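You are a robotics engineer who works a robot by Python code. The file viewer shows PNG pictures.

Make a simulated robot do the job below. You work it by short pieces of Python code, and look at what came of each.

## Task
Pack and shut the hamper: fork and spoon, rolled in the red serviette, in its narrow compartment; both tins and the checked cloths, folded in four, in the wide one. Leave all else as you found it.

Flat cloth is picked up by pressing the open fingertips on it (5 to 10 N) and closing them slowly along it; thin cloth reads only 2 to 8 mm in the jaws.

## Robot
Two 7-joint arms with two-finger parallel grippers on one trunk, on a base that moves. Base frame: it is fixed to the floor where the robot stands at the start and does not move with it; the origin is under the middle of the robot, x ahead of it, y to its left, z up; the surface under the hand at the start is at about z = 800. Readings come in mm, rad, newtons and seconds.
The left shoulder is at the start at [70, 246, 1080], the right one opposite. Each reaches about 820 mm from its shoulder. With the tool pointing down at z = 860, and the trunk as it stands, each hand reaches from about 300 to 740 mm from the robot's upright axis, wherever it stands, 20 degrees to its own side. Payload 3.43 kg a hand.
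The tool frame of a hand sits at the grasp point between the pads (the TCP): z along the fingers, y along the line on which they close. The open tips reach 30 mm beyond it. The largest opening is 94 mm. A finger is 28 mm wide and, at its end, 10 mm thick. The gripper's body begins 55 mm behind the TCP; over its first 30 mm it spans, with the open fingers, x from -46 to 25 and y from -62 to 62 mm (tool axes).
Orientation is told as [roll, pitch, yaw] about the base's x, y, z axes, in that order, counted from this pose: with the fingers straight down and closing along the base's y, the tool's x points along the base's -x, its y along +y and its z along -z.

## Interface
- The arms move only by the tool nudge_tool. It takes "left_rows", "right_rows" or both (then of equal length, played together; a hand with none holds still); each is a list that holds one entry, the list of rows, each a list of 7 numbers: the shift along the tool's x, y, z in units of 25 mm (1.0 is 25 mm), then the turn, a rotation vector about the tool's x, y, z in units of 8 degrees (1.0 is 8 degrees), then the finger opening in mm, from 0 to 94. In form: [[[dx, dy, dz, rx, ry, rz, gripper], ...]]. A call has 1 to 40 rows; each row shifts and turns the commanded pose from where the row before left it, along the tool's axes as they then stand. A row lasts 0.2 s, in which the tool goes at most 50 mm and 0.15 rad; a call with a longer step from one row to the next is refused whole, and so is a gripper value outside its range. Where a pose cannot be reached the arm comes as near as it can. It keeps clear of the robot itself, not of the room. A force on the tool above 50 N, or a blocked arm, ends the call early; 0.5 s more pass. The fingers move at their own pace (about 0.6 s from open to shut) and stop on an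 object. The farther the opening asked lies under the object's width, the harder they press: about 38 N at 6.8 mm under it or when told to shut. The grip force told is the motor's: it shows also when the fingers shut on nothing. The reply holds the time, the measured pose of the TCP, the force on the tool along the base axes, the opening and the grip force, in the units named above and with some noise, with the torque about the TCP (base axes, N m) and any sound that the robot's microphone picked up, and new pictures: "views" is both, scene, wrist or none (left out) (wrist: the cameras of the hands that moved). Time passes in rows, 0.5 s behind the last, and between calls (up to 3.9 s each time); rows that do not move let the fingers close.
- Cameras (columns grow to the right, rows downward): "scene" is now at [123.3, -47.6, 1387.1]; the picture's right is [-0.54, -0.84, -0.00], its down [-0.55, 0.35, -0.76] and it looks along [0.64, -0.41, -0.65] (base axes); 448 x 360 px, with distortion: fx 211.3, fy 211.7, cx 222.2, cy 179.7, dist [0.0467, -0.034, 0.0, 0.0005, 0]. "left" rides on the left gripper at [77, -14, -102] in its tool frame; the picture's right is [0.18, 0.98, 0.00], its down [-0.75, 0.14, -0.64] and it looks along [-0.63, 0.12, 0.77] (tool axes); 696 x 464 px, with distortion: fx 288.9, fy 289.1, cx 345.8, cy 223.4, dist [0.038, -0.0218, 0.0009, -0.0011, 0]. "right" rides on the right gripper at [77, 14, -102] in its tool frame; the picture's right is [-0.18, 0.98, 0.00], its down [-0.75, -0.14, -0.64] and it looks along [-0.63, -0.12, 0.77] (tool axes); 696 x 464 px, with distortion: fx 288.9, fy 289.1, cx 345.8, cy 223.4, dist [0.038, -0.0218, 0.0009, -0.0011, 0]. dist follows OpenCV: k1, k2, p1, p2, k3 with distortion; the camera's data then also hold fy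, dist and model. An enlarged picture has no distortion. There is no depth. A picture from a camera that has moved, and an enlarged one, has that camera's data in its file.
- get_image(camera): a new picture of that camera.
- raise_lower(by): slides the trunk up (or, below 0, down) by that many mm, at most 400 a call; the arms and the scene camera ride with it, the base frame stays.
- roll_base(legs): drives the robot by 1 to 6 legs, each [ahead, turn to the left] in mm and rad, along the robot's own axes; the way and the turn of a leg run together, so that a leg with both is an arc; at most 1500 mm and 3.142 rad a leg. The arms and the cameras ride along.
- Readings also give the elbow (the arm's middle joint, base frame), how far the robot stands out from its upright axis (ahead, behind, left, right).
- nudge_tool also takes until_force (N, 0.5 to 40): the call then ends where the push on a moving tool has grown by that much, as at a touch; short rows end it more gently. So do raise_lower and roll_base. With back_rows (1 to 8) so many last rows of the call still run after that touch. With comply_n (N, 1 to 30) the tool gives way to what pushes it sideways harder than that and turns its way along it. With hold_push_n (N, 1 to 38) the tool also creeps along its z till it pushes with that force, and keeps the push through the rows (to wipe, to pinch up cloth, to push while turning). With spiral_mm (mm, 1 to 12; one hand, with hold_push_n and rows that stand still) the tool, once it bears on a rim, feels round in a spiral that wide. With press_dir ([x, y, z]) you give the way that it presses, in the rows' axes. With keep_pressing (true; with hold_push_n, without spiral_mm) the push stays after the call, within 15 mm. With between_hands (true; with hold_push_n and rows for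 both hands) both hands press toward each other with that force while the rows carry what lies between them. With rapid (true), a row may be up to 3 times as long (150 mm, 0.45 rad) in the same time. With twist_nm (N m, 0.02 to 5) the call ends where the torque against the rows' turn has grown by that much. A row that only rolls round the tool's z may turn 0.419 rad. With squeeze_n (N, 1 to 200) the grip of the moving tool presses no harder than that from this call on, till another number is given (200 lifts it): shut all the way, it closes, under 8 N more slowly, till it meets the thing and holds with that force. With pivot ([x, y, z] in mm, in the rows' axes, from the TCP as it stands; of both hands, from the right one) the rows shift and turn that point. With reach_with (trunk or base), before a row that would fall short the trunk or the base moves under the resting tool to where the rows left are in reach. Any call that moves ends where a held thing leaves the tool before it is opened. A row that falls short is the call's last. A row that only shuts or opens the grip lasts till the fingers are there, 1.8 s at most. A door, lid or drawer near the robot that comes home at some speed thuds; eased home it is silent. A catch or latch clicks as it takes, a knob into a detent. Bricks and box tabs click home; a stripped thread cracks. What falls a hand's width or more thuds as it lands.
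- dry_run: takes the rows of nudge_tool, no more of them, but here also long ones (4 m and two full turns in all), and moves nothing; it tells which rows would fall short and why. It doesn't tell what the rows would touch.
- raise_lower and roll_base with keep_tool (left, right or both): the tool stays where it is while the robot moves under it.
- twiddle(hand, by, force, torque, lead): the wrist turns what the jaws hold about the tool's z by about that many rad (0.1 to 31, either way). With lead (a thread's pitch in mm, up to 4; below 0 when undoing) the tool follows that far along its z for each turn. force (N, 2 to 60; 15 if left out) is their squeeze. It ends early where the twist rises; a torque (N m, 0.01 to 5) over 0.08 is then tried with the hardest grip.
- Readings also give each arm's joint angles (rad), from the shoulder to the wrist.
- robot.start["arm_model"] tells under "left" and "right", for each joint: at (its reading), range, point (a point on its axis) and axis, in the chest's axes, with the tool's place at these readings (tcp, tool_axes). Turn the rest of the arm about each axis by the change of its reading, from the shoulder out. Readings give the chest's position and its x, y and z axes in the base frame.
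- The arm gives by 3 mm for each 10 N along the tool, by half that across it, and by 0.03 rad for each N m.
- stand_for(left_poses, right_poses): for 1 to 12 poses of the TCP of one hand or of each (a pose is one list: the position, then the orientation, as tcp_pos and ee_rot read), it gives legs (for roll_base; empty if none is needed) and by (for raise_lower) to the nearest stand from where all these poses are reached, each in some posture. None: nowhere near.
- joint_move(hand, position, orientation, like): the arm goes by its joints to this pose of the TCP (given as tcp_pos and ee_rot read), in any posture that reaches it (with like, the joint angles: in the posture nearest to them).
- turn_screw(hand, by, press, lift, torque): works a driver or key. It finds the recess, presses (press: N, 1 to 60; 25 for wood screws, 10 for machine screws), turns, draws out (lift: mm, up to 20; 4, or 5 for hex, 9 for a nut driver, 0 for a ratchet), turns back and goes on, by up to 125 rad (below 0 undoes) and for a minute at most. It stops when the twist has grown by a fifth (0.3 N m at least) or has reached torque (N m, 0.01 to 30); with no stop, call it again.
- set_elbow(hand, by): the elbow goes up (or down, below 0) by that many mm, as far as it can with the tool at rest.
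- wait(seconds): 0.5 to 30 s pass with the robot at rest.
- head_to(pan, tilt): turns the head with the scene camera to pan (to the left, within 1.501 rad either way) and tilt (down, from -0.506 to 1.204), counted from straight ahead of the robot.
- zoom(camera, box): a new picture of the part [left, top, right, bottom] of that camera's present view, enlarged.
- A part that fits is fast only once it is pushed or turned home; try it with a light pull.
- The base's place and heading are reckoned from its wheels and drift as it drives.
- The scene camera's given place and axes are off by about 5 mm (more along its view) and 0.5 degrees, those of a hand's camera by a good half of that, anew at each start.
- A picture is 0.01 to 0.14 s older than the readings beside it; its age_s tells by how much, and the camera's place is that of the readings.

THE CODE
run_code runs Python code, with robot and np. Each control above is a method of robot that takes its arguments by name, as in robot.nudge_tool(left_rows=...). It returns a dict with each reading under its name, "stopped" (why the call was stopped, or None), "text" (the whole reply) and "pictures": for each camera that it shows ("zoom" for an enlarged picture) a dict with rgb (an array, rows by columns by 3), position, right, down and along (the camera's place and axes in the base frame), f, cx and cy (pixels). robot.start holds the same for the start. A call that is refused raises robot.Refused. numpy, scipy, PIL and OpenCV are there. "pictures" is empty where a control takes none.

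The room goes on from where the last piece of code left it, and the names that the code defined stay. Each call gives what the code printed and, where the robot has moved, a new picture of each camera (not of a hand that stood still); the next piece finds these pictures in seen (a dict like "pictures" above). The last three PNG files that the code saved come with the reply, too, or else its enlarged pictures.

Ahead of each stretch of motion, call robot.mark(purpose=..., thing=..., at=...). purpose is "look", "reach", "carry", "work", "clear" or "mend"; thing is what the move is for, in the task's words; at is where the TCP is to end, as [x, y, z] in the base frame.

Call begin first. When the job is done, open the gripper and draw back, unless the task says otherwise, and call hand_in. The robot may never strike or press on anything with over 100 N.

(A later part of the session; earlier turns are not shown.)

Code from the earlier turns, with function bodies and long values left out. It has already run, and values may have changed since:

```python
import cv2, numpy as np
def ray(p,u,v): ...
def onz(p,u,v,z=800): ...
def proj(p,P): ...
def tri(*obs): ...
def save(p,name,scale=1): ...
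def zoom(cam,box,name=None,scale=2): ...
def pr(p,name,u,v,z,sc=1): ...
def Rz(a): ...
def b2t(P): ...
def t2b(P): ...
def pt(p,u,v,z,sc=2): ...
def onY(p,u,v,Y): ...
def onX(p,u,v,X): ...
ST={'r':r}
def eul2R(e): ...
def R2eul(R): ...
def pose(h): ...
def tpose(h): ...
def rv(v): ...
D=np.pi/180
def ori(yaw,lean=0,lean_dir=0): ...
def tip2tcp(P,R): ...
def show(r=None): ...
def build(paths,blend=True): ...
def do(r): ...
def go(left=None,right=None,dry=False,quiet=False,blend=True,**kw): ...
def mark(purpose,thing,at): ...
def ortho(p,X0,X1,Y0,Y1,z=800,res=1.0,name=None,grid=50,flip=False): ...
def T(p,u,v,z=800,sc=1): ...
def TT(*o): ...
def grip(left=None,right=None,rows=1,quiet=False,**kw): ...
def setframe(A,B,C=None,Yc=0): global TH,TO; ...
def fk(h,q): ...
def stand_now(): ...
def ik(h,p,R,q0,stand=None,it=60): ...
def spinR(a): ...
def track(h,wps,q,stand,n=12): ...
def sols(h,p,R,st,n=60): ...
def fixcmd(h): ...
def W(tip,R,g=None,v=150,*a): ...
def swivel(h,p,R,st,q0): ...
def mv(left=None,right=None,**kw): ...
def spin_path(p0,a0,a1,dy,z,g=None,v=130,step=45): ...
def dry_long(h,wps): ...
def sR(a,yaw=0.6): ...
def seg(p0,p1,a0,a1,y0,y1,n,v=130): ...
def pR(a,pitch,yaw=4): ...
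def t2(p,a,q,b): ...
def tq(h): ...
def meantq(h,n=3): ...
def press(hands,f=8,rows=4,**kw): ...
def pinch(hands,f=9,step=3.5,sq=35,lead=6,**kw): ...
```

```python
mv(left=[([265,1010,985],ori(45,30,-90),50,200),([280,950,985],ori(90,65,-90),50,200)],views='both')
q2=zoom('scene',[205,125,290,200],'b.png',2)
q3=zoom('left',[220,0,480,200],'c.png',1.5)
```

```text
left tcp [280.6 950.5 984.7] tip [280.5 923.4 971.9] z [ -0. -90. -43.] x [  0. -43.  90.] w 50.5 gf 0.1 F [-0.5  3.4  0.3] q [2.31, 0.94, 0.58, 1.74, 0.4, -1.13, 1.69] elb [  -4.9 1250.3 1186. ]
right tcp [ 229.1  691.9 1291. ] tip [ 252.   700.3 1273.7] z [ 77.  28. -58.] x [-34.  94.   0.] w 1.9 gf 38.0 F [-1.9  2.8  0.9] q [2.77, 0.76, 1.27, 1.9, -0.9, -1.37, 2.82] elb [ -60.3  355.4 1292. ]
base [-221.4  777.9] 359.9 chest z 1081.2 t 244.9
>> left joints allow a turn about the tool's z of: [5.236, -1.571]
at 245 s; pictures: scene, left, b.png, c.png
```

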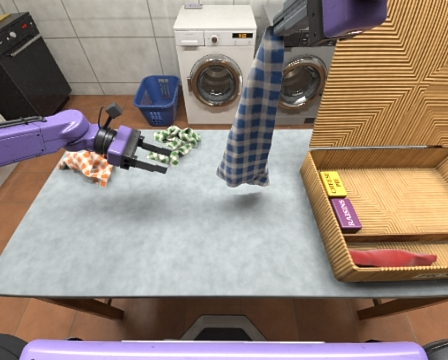

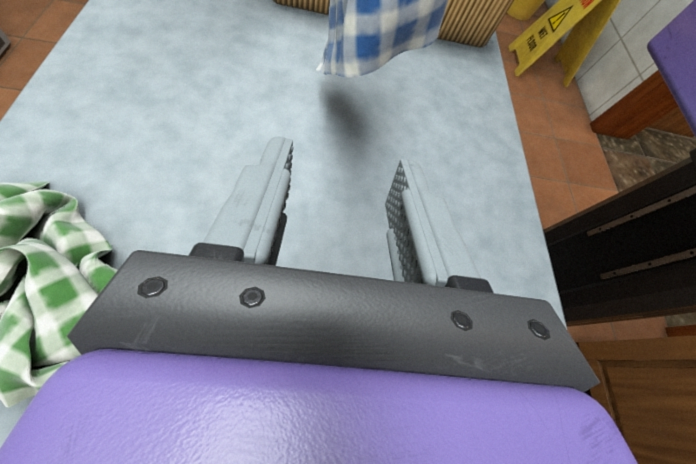

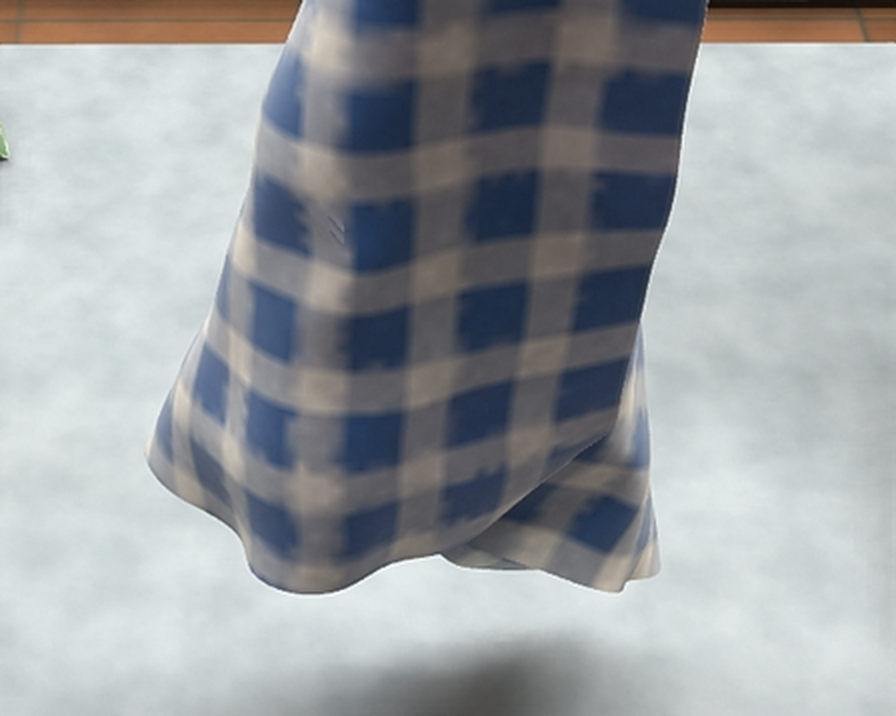

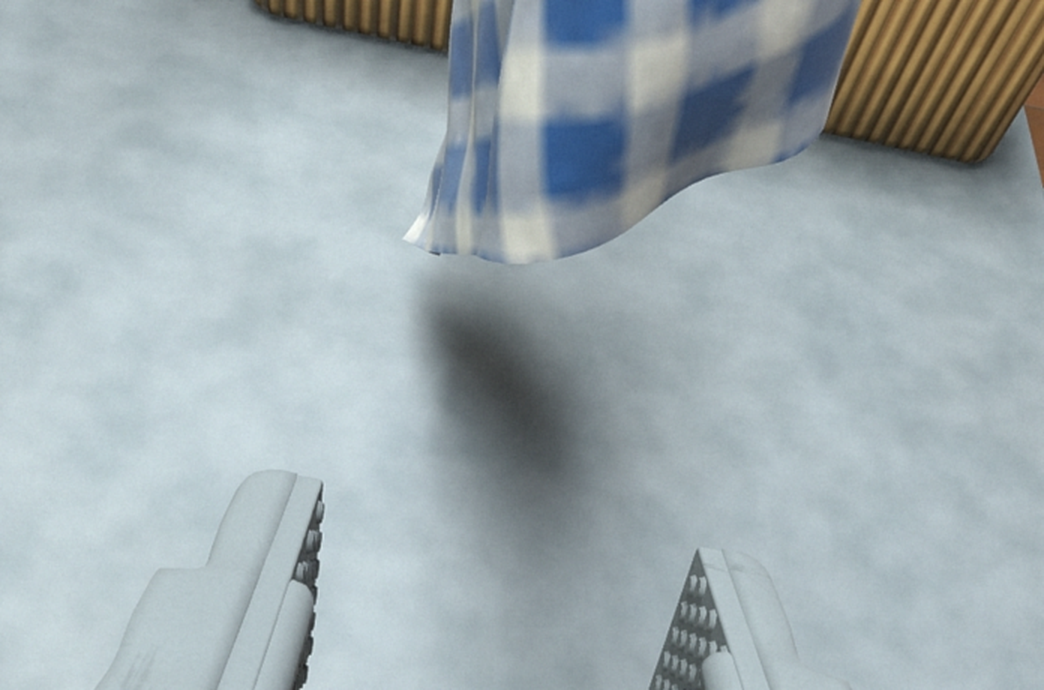

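```python
print(onX(q2,605/2,437/2,235),onX(q2,605/2,437/2,255),onX(q2,622/2,590/2,260))
mark('work','blue checked cloth',tip2tcp([250,690,1275],ori(60,50,60)))
mv(right=[W([250,695,1275],ori(-5,52,40),None,130),W([250,690,1275],ori(60,50,60),None,130)],
   left=[([270,945,985],ori(90,75,-90),50,130),([260,940,985],ori(90,85,-90),50,130)],views='both')
do(robot.wait(seconds=1.5))
q2=zoom('scene',[205,110,305,200],'b.png',2)
q3=zoom('left',[220,0,480,200],'c.png',1.5)
```

```text
[235.  681.  987.3] [255.  675.1 964.1] [260.  657.9 889. ]
left tcp [260.3 939.9 984.6] tip [260.3 910.  981.8] z [  -0. -100.   -9.] x [  0.  -9. 100.] w 50.5 gf 0.1 F [-0.3  3.1 -0.6] q [2.09, 1.07, 0.71, 1.79, 0.65, -1.18, 1.45] elb [ -12.5 1271.  1138. ]
right tcp [ 240.3  670.4 1293.4] tip [ 251.7  690.3 1274.1] z [ 38.  66. -64.] x [-33. -56. -76.] w 1.9 gf 38.1 F [-0.5  3.5  1. ] q [2.23, 0.87, 1.76, 1.67, -0.52, -1.55, 0.44] elb [   8.1  330.4 1213. ]
base [-221.4  777.9] 359.9 chest z 1080.8 t 249.0
>> left joints allow a turn about the tool's z of: [4.887, -1.745]
>> right joints allow a turn about the tool's z of: [2.967, -3.84]
at 251 s; pictures: scene, right, left, b.png, c.png
```

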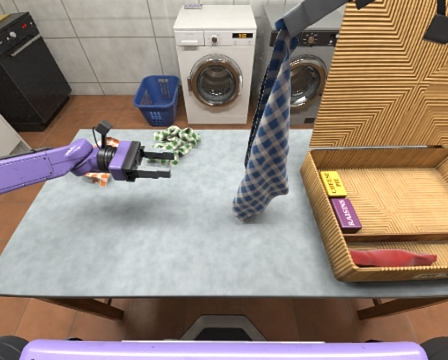

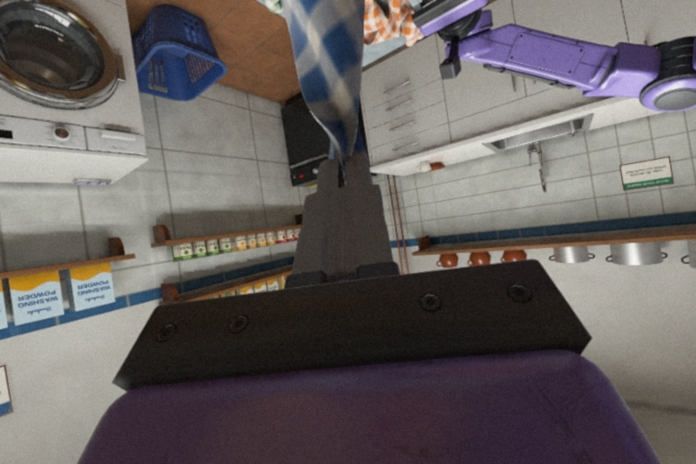

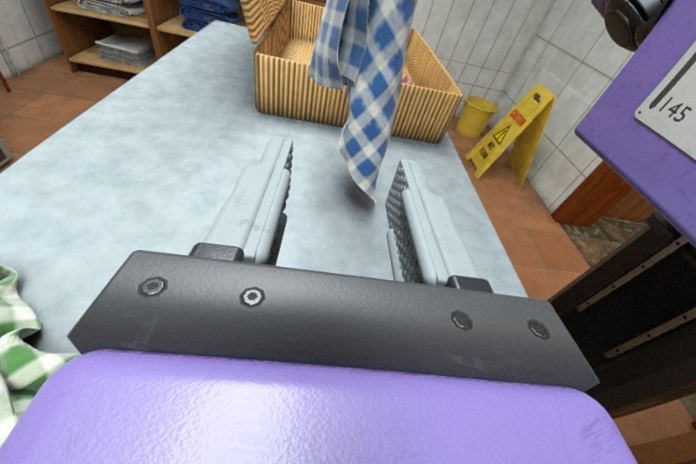

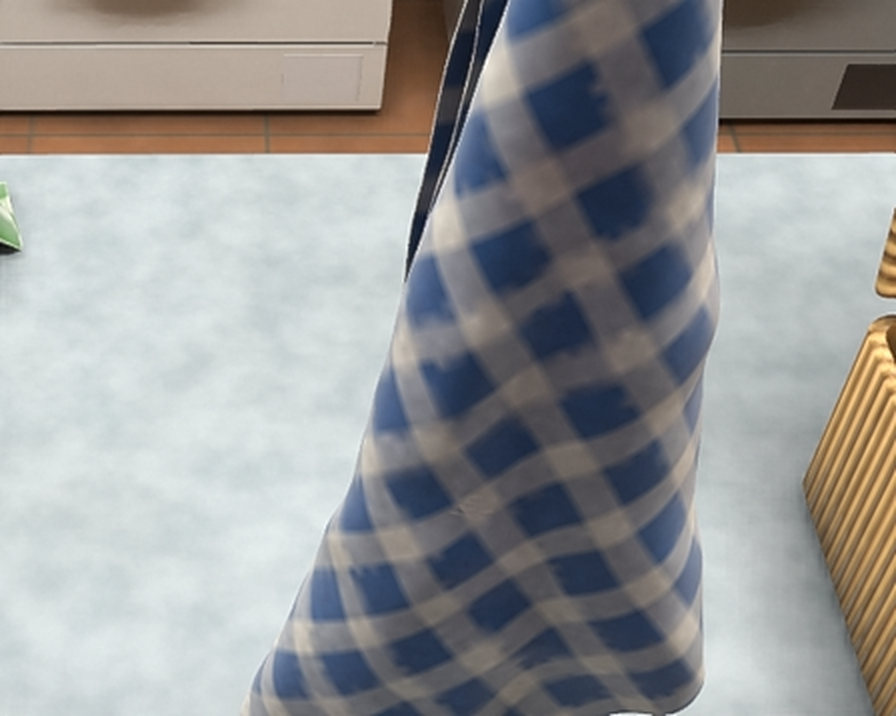

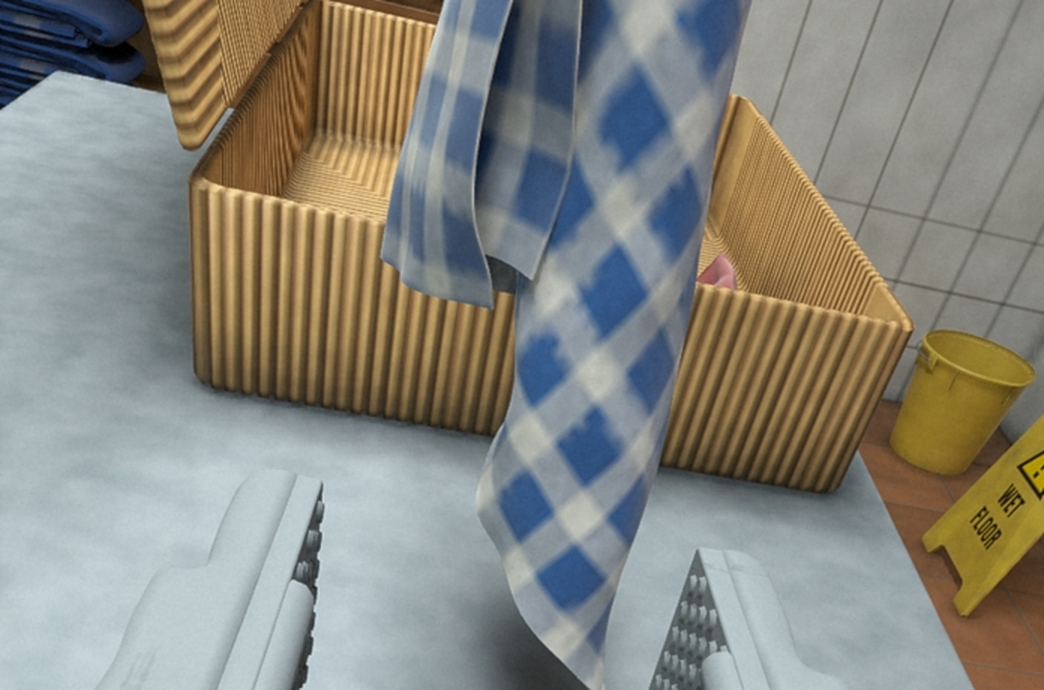

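```python
q3=zoom('left',[280,0,420,130],'c.png',1.3)
q2=zoom('scene',[225,100,300,190],'b.png',2)
q4=zoom('right',[240,0,440,120],'a.png',1.3)
```

```text
at 252 s; pictures: c.png, b.png, a.png
```

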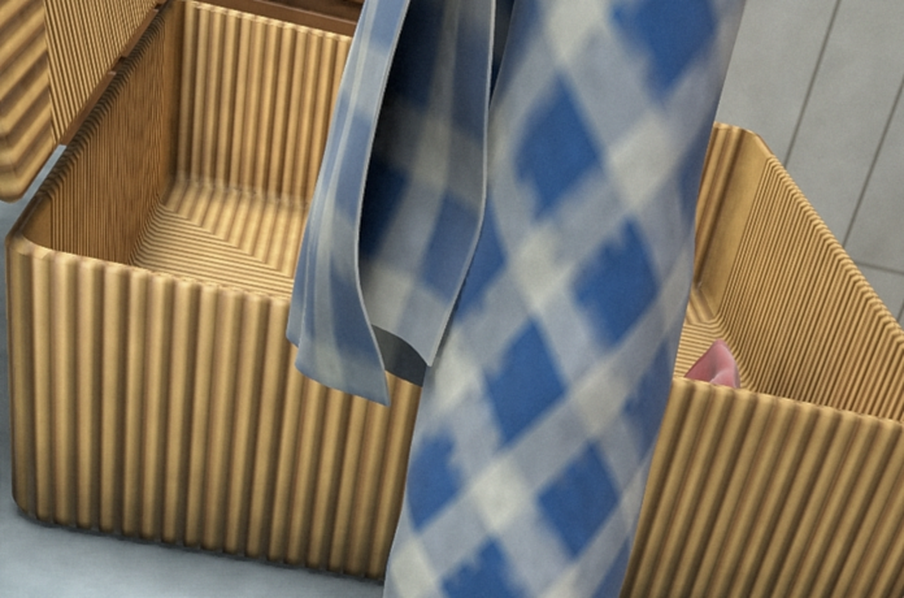

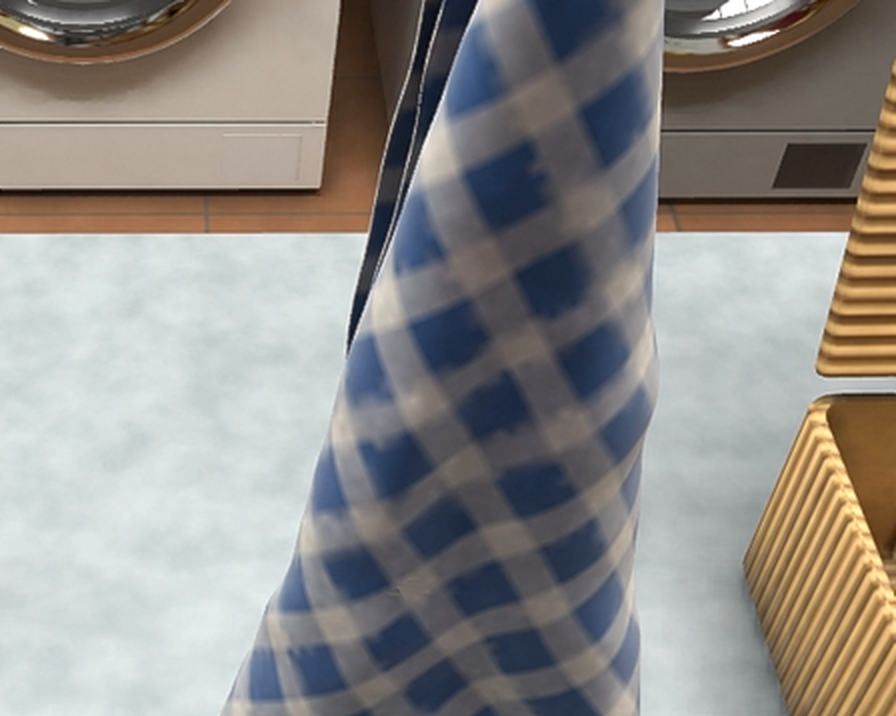

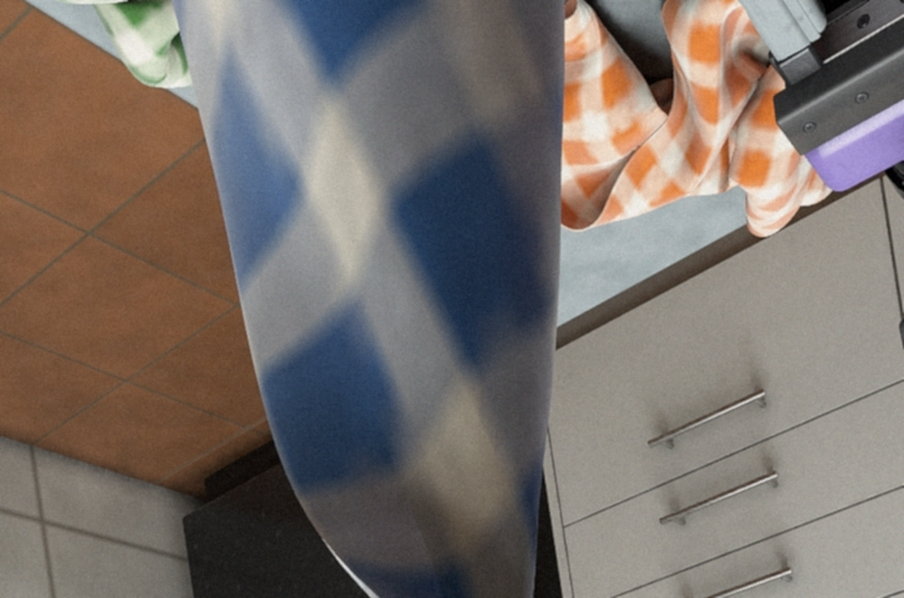

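```python
for name,(u,v) in dict(B=(388,405),Bh=(358,260),Bh2=(385,80),D=(430,367),Dh=(485,200),Bf=(296,368)).items():
    print(name)
    for Y in(680,695,710,725):
        P=onY(q3,u/1.3,v/1.3,Y); print('  ',P,proj(q2,t2b(P))[0]*2)
```

```text
B
   [267.7 680.  938.5] [429.  583.4]
   [268.  695.  944.1] [386.1 571.6]
   [268.3 710.  949.7] [342.5 559.7]
   [268.6 725.  955.3] [298.3 547.5]
Bh
   [280.1 680.  969.8] [438.5 492.1]
   [279.8 695.  974.1] [393.9 483.2]
   [279.6 710.  978.4] [348.8 474.3]
   [279.4 725.  982.7] [303.2 465.3]
Bh2
   [ 279.5  680.  1005.9] [455.5 412.9]
   [ 279.3  695.  1008.6] [408.  406.7]
   [ 279.1  710.  1011.4] [360.1 400.4]
   [ 278.9  725.  1014.2] [311.7 394. ]
D
   [258.9 680.  949.5] [436.6 582.1]
   [259.6 695.  954.7] [392.3 570.1]
   [260.3 710.  959.8] [347.5 558. ]
   [260.9 725.  965. ] [302.1 545.6]
Dh
   [253.3 680.  987.6] [456.4 516. ]
   [254.2 695.  991.2] [408.7 505.8]
   [255.1 710.  994.7] [360.5 495.5]
   [256.  725.  998.3] [312.  485.1]
Bf
   [291.6 680.  942.8] [423.4 521.4]
   [290.9 695.  948.3] [381.5 512. ]
   [290.2 710.  953.7] [338.9 502.5]
   [289.5 725.  959.2] [295.6 492.7]
at 252 s; pictures: none, as the robot has not moved
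```

```python
Rl=ori(90,85,-90)
mark('reach','blue checked cloth',tip2tcp([282,775,964],Rl))
mv(left=[W([282,775,964],Rl,38,140)],views='both')
q5=zoom('left',[270,30,430,180],'c.png',1.3)
```

```text
left tcp [282.4 805.3 964.8] tip [282.5 775.4 962. ] z [   0. -100.   -9.] x [  0.  -9. 100.] w 38.8 gf 0.2 F [-0.6  2.8  0.1] q [1.88, 0.74, 0.9, 1.73, 0.81, -0.9, 1.2] elb [  67.1 1203.7 1134. ]
right tcp [ 240.5  670.6 1293.2] tip [ 252.   690.4 1273.9] z [ 38.  66. -64.] x [-33. -56. -76.] w 1.9 gf 38.0 F [-0.3  3.6  0.6] q [2.23, 0.87, 1.76, 1.67, -0.52, -1.55, 0.44] elb [   8.1  330.4 1213. ]
base [-221.4  777.9] 359.9 chest z 1080.8 t 254.2
>> left joints allow a turn about the tool's z of: [5.411, -1.92]
at 254 s; pictures: scene, left, c.png
```

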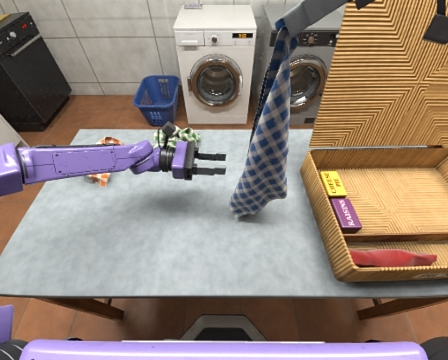

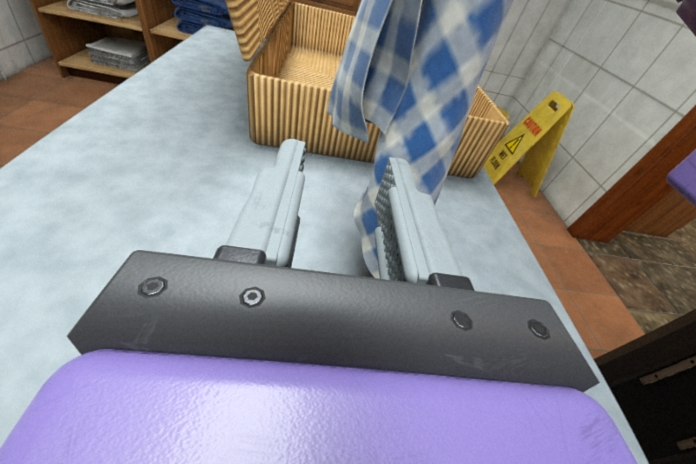

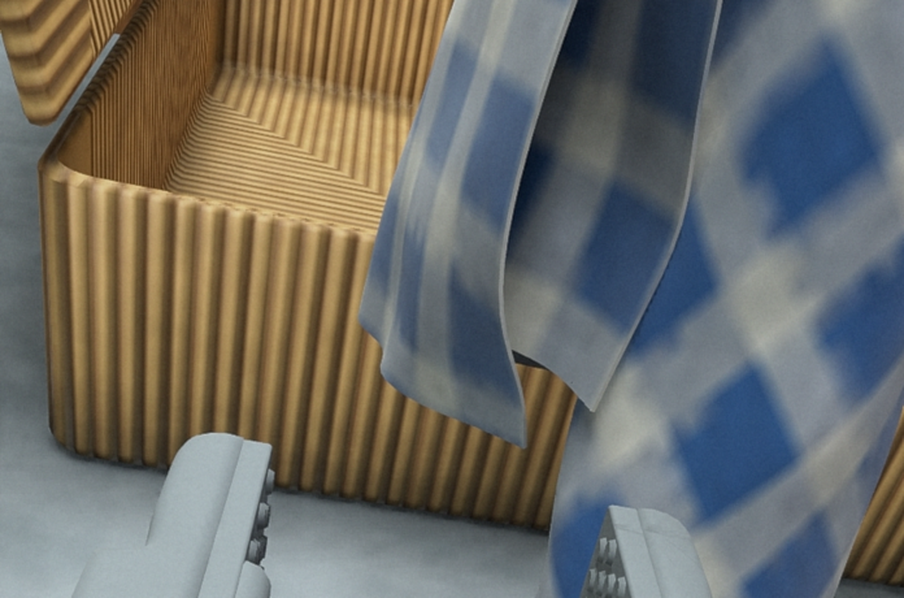

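```python
def t3(p,a,sa,q,b,sb): return TT((p,a[0]/sa,a[1]/sa),(q,b[0]/sb,b[1]/sb))
print('B',t3(q3,(388,405),1.3,q5,(526,448),1.3),'D',t3(q3,(430,367),1.3,q5,(593,412),1.3),'Bf',t3(q3,(296,368),1.3,q5,(381,372),1.3))
for Y in(700,712,724): print(onY(q5,526/1.3,448/1.3,Y),onY(q5,593/1.3,412/1.3,Y),onY(q5,500/1.3,270/1.3,Y))
```

```text
B (array([268. , 728.7, 957.4]), [0.9, 0.9]) D (array([261. , 737.4, 969.9]), [0.9, 0.9]) Bf (array([291.4, 686. , 945. ]), [0.1, 0.1])
[262.5 700.  942.4] [252.2 700.  952. ] [274.9 700.  973.9]
[264.5 712.  948.9] [254.8 712.  958. ] [276.2 712.  978.6]
[266.6 724.  955.5] [257.5 724.  964. ] [277.5 724.  983.3]
at 254 s; pictures: none, as the robot has not moved
```

```python
mark('reach','blue checked cloth',tip2tcp([285,698,978],Rl))
mv(left=[W([285,745,983],Rl,36,70),W([285.5,698,979],Rl,36,50)],views='both')
q5=zoom('left',[270,80,430,230],'c.png',1.3); q2=zoom('scene',[205,115,295,190],'b.png',2)
```

```text
left tcp [286.1 728.3 979.4] tip [286.2 698.4 976.6] z [   0. -100.   -9.] x [  0.  -9. 100.] w 35.7 gf 0.0 F [-1.1  2.8  0.4] q [1.84, 0.56, 1.0, 1.68, 0.87, -0.75, 1.14] elb [  96.2 1158.9 1134. ]
right tcp [ 240.5  670.3 1293.2] tip [ 252.   690.2 1273.9] z [ 38.  66. -64.] x [-33. -56. -76.] w 1.9 gf 38.1 F [-0.6  3.5  0.5] q [2.23, 0.87, 1.76, 1.67, -0.52, -1.55, 0.44] elb [   8.1  330.4 1213. ]
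base [-221.4  777.9] 359.9 chest z 1080.8 t 256.7
>> left joints allow a turn about the tool's z of: [5.411, -1.92]
at 257 s; pictures: scene, left, c.png, b.png
```

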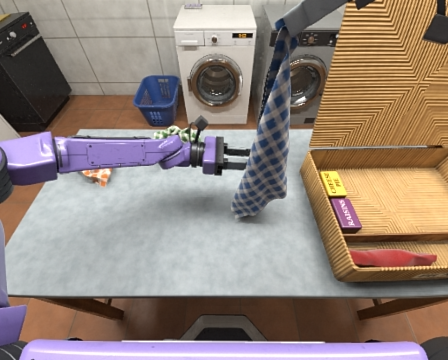

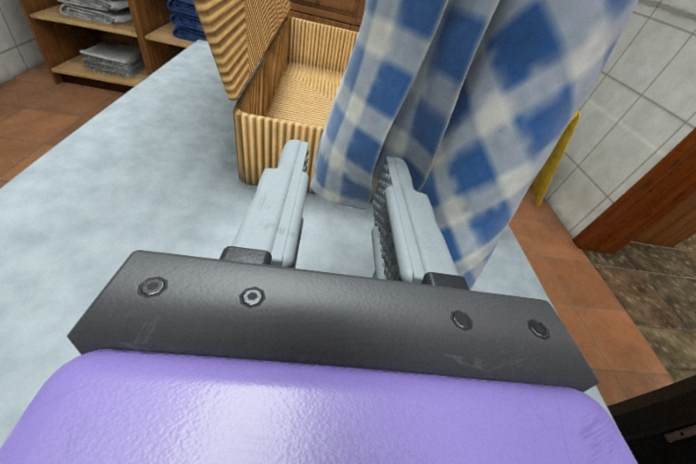

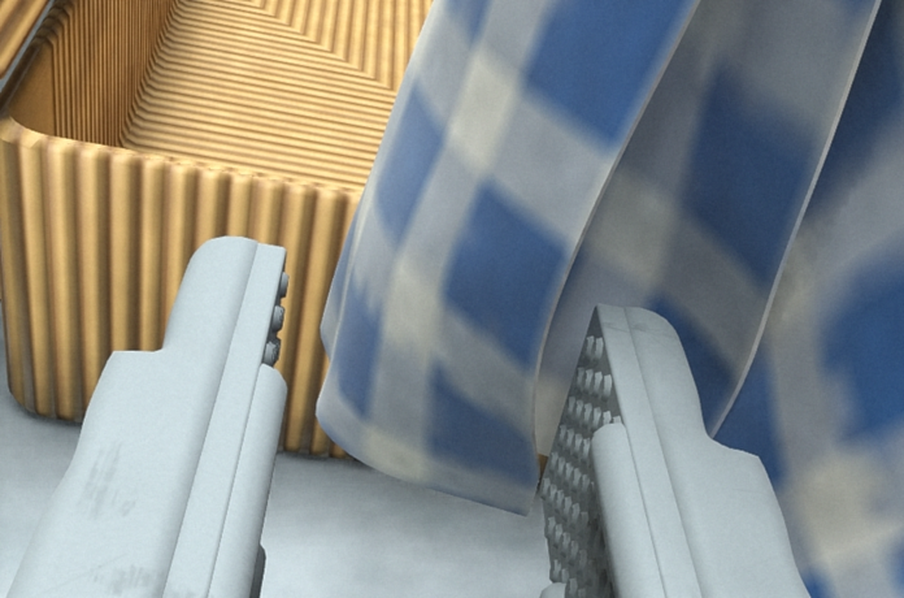

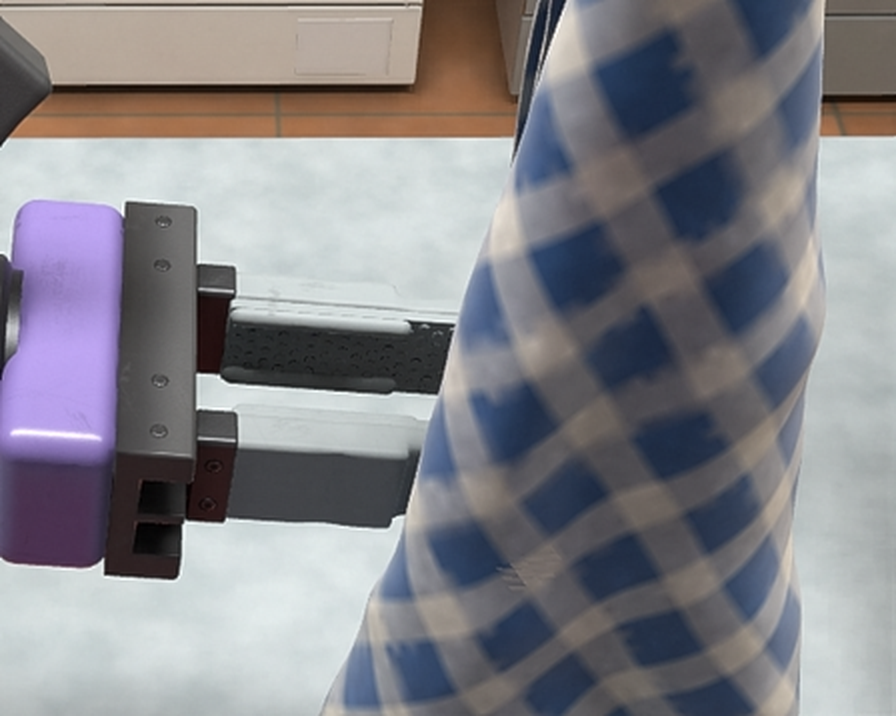

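```python
print('B',t3(q3,(388,405),1.3,q5,(527,514),1.3))
for Y in(690,700,712,724): print(onY(q5,527/1.3,514/1.3,Y),onY(q5,540/1.3,360/1.3,Y),onY(q5,610/1.3,170/1.3,Y),onY(q5,317/1.3,412/1.3,Y))
```

```text
B (array([265.7, 679.2, 939.2]), [2.2, 2.2])
[266.6 690.  949.8] [271.8 690.  977.9] [ 270.4  690.  1006.1] [300.7 690.  962.8]
[269.1 700.  958.6] [273.9 700.  984.6] [ 272.7  700.  1010.6] [300.7 700.  970.6]
[272.2 712.  969.2] [276.5 712.  992.6] [ 275.4  712.  1016.1] [300.6 712.  980. ]
[275.3 724.  979.8] [ 279.1  724.  1000.6] [ 278.1  724.  1021.6] [300.6 724.  989.4]
at 257 s; pictures: none, as the robot has not moved
```

```python
mark('reach','blue checked cloth',tip2tcp([306,672,972],Rl))
mv(left=[W([294,692,974],Rl,36,40),W([306,672,971],Rl,36,40)],views='both')
q6=zoom('left',[270,80,430,230],'c.png',1.3)
```

```text
left tcp [306.7 702.5 970.8] tip [306.8 672.7 967.9] z [   0. -100.  -10.] x [  1. -10. 100.] w 35.7 gf 0.1 F [-0.5  3.3 -0.4] q [1.79, 0.45, 1.02, 1.54, 0.88, -0.77, 1.17] elb [ 111.3 1129.5 1125. ]
right tcp [ 240.6  670.3 1293.2] tip [ 252.   690.1 1273.9] z [ 38.  66. -64.] x [-33. -56. -76.] w 1.9 gf 37.9 F [-0.2  3.8  0.7] q [2.23, 0.87, 1.76, 1.67, -0.52, -1.55, 0.44] elb [   8.1  330.4 1213. ]
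base [-221.4  777.9] 359.9 chest z 1080.8 t 259.2
>> left joints allow a turn about the tool's z of: [5.411, -1.92]
at 259 s; pictures: scene, left, c.png
```

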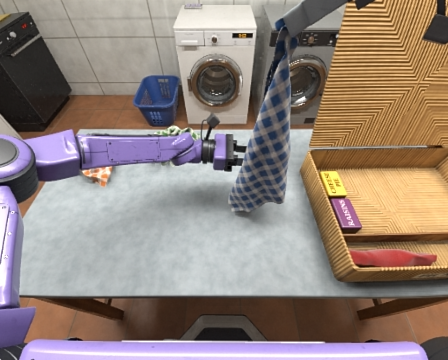

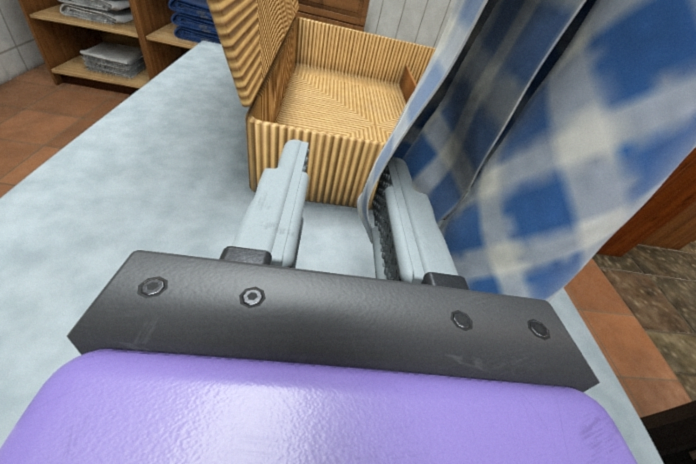

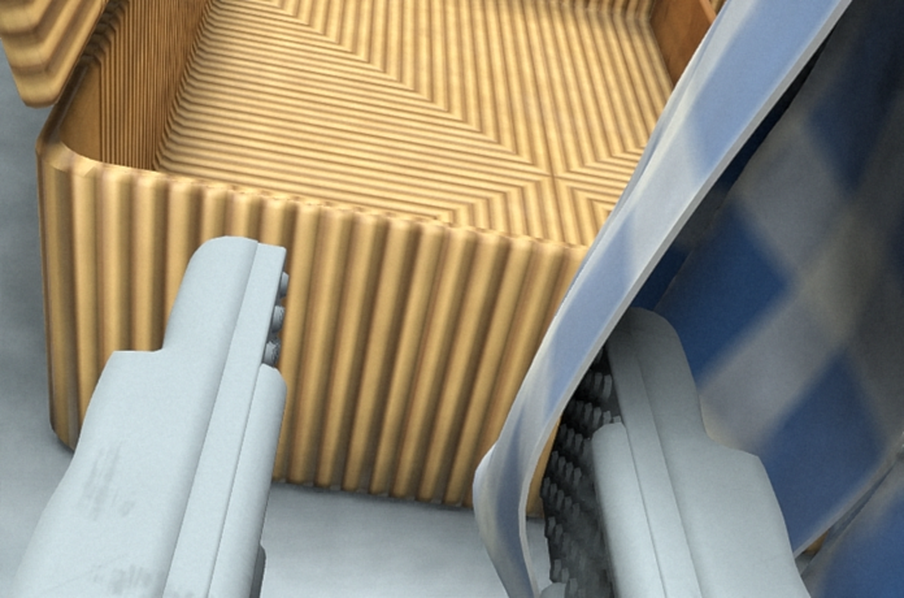

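```python
mark('reach','blue checked cloth',tip2tcp([289,666,970],Rl))
mv(left=[W([303,667,970],Rl,30,30),W([289,666,970],Rl,3,25)],quiet=True,squeeze_n=35)
grip(left=0,squeeze_n=35,views='both')
q6=zoom('left',[270,80,430,230],'c.png',1.3)
```

```text
left tcp [289.6 696.4 970.4] tip [289.7 666.5 967.5] z [   0. -100.  -10.] x [  1. -10. 100.] w 6.1 gf 35.9 F [0.2 2.9 0. ] q [1.79, 0.47, 1.03, 1.61, 0.89, -0.71, 1.11] elb [ 109.2 1134.  1125. ]
right tcp [ 240.5  670.3 1293.2] tip [ 252.   690.2 1273.9] z [ 38.  66. -64.] x [-33. -56. -76.] w 1.9 gf 37.8 F [-0.3  3.7  0.6] q [2.23, 0.87, 1.76, 1.67, -0.52, -1.55, 0.44] elb [   8.1  330.4 1213. ]
base [-221.4  777.9] 359.9 chest z 1080.8 t 261.5
>> left_mean force: [-1.39, -2.63, 0.13]
>> right_mean force: [-1.23, -3.42, 0.68]
>> left joints allow a turn about the tool's z of: [5.411, -1.92]
at 262 s; pictures: scene, left, c.png
```

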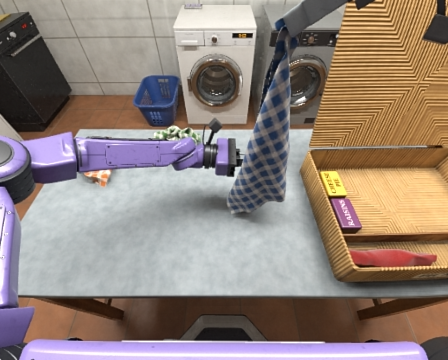

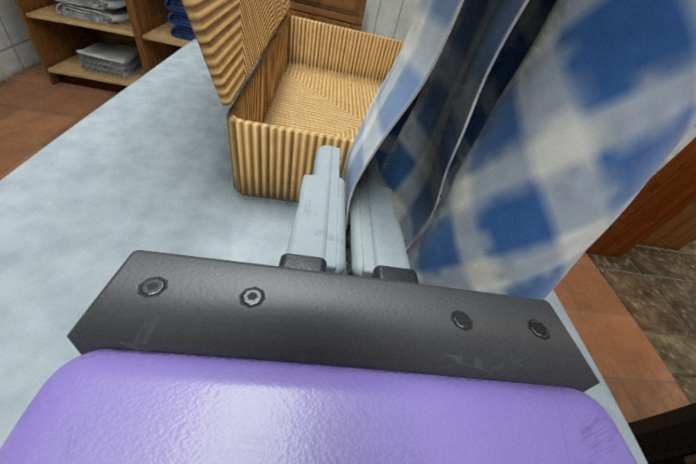

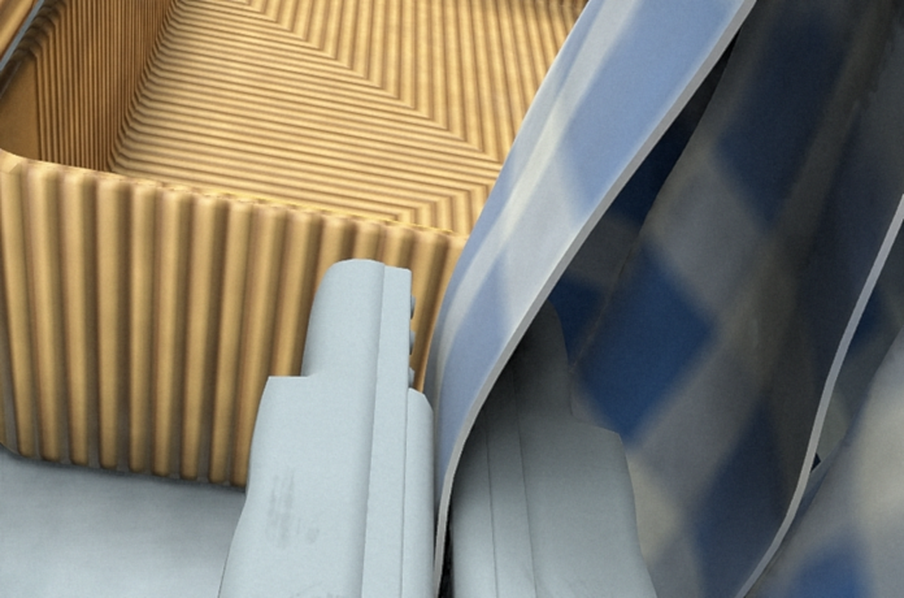

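```python
RL=ori(88,40,-10); RR=ori(-75,42,15)
mark('work','blue checked cloth',tip2tcp([250,935,1190],RL))
mv(left=[W([288,750,1020],ori(90,75,-80),None,150),W([265,875,1120],ori(90,52,-50),None,180),W([250,930,1190],RL,None,130)],
   right=[W([250,680,1262],ori(25,48,50),None,150),W([250,660,1220],ori(-35,45,30),None,180),W([250,650,1190],RR,None,130)],views='both')
do(robot.wait(seconds=1.0))
q2=zoom('scene',[100,20,350,260],'b.png',2.5)
```

```text
left tcp [ 232.7  932.3 1212.6] tip [ 251.6  929.2 1189.5] z [ 63. -10. -77.] x [ -6. -99.   8.] w 6.5 gf 36.5 F [-0.7  0.9  2.4] q [2.96, 0.75, 0.91, 1.98, -0.69, -1.39, 2.94] elb [ -99.2 1206.4 1301. ]
right tcp [ 232.6  645.  1211.4] tip [ 251.9  650.  1189. ] z [ 65.  17. -75.] x [-26.  97.  -0.] w 1.9 gf 37.9 F [-2.1  1.6  1.2] q [2.73, 0.85, 1.17, 2.0, -0.81, -1.49, 2.87] elb [ -58.9  333.9 1271. ]
base [-221.4  777.9] 359.9 chest z 1080.8 t 265.7
>> left joints allow a turn about the tool's z of: [6.283, 0.0]
>> right joints allow a turn about the tool's z of: [0.175, -6.283]
at 267 s; pictures: scene, right, left, b.png
```

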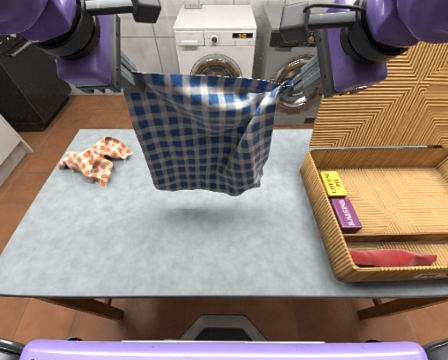

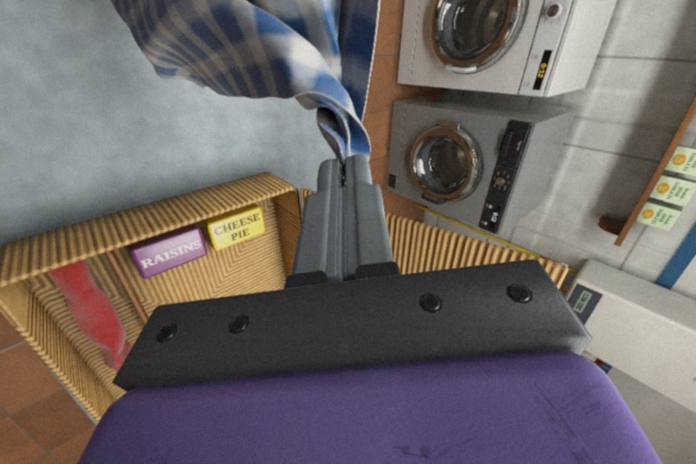

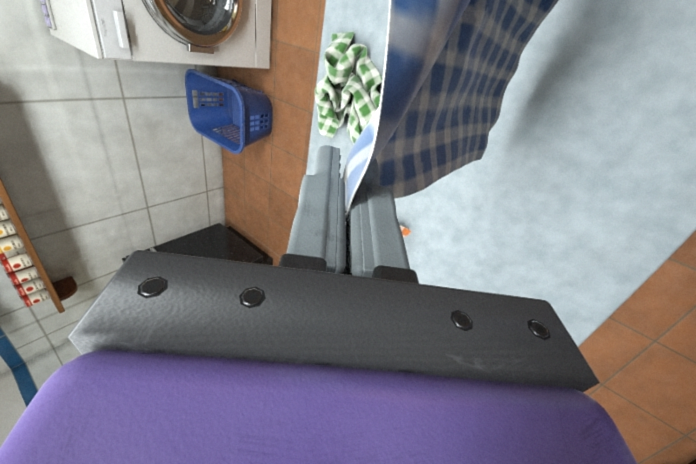

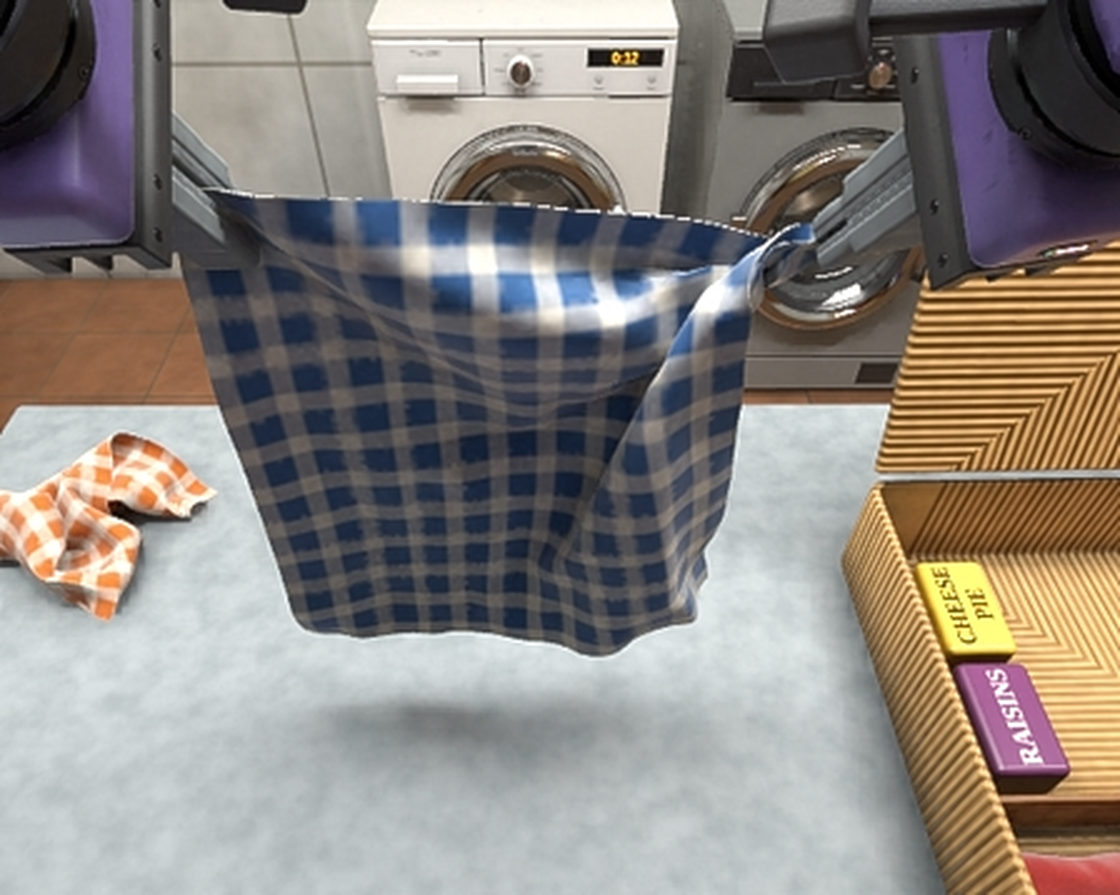

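```python
q2=zoom('scene',[245,60,320,130],'a.png',2); q3=zoom('right',[250,0,430,200],'b.png',1.5); q4=zoom('scene',[105,50,180,120],'c.png',2)
```

```text
at 272 s; pictures: a.png, b.png, c.png
```

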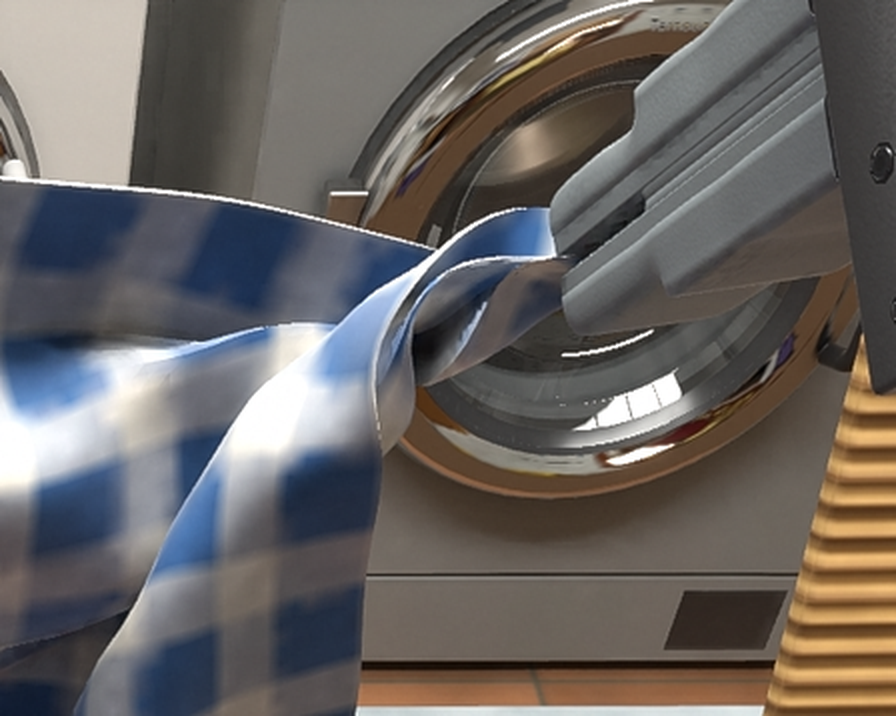

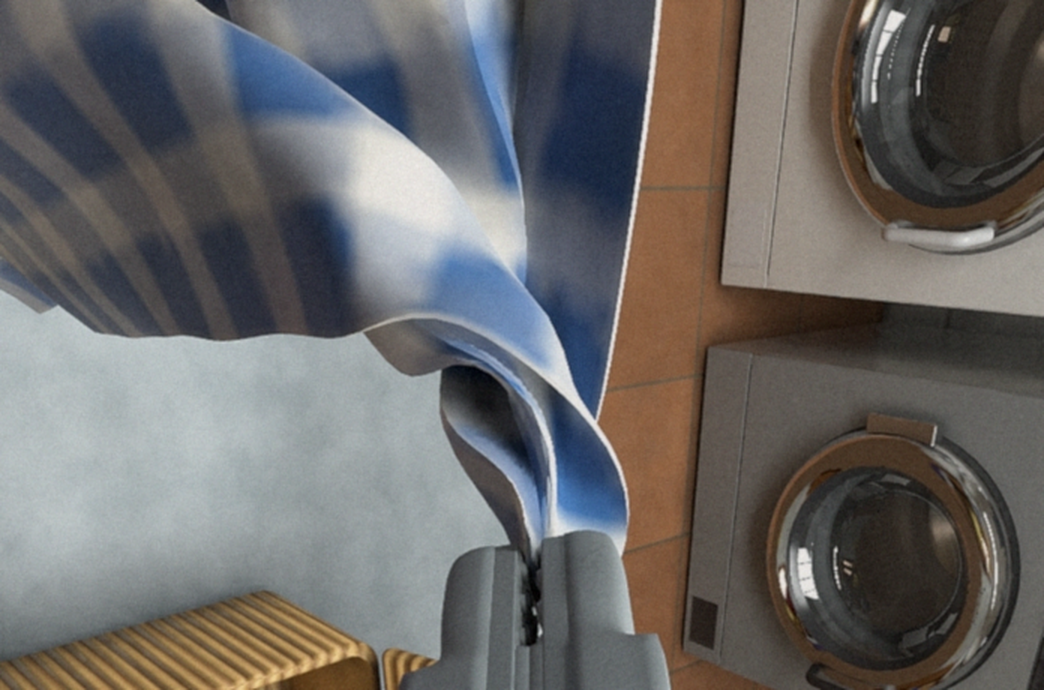

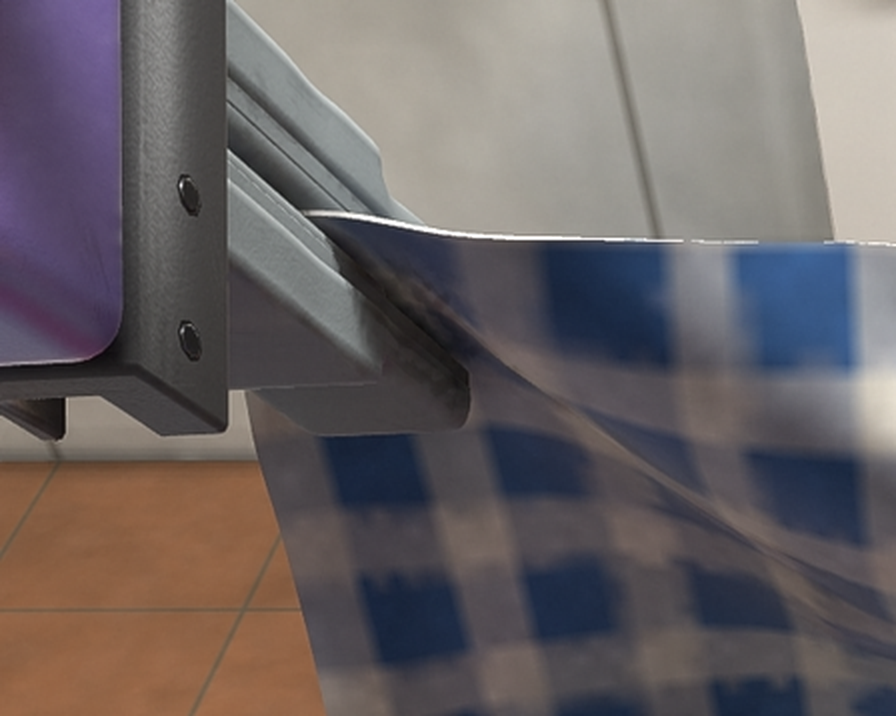

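```python
def roll(h,deg,**kw):
    n=int(np.ceil(abs(deg)/23)); rows=[[0,0,0,0,0,deg/8/n,ST['g'][h]]]*n
    d=robot.dry_run(**{h+'_rows':[rows]})
    if 'every row' not in d['text']: print(d['text'][-400:]); raise RuntimeError
    do(robot.nudge_tool(**{h+'_rows':[rows]},**kw))
    if h in ST['cmd']: p,R=ST['cmd'][h]; ST['cmd'][h]=(p,R@Rz(deg*D))
    show()
mark('work','blue checked cloth',tpose('right')[0])
roll('right',-310,views='both')
q2=zoom('scene',[100,20,350,260],'b.png',2.5); q3=zoom('scene',[245,60,320,130],'a.png',2)
```

```text
left tcp [ 232.9  932.2 1212.4] tip [ 251.8  929.1 1189.3] z [ 63. -10. -77.] x [ -6. -99.   8.] w 6.5 gf 35.9 F [-0.8 -0.4  2.5] q [2.96, 0.75, 0.91, 1.98, -0.69, -1.39, 2.94] elb [ -98.8 1205.5 1302. ]
right tcp [ 232.7  645.2 1211.1] tip [ 251.9  650.3 1188.7] z [ 64.  17. -75.] x [39. 77. 51.] w 1.9 gf 38.3 F [-2.   3.5  0.8] q [1.93, 0.82, 2.05, 2.0, -0.89, -2.13, -2.18] elb [  43.6  339.5 1170. ]
base [-221.4  777.9] 359.9 chest z 1080.7 t 275.1
>> right joints allow a turn about the tool's z of: [5.585, -1.222]
at 276 s; pictures: scene, right, b.png, a.png
```

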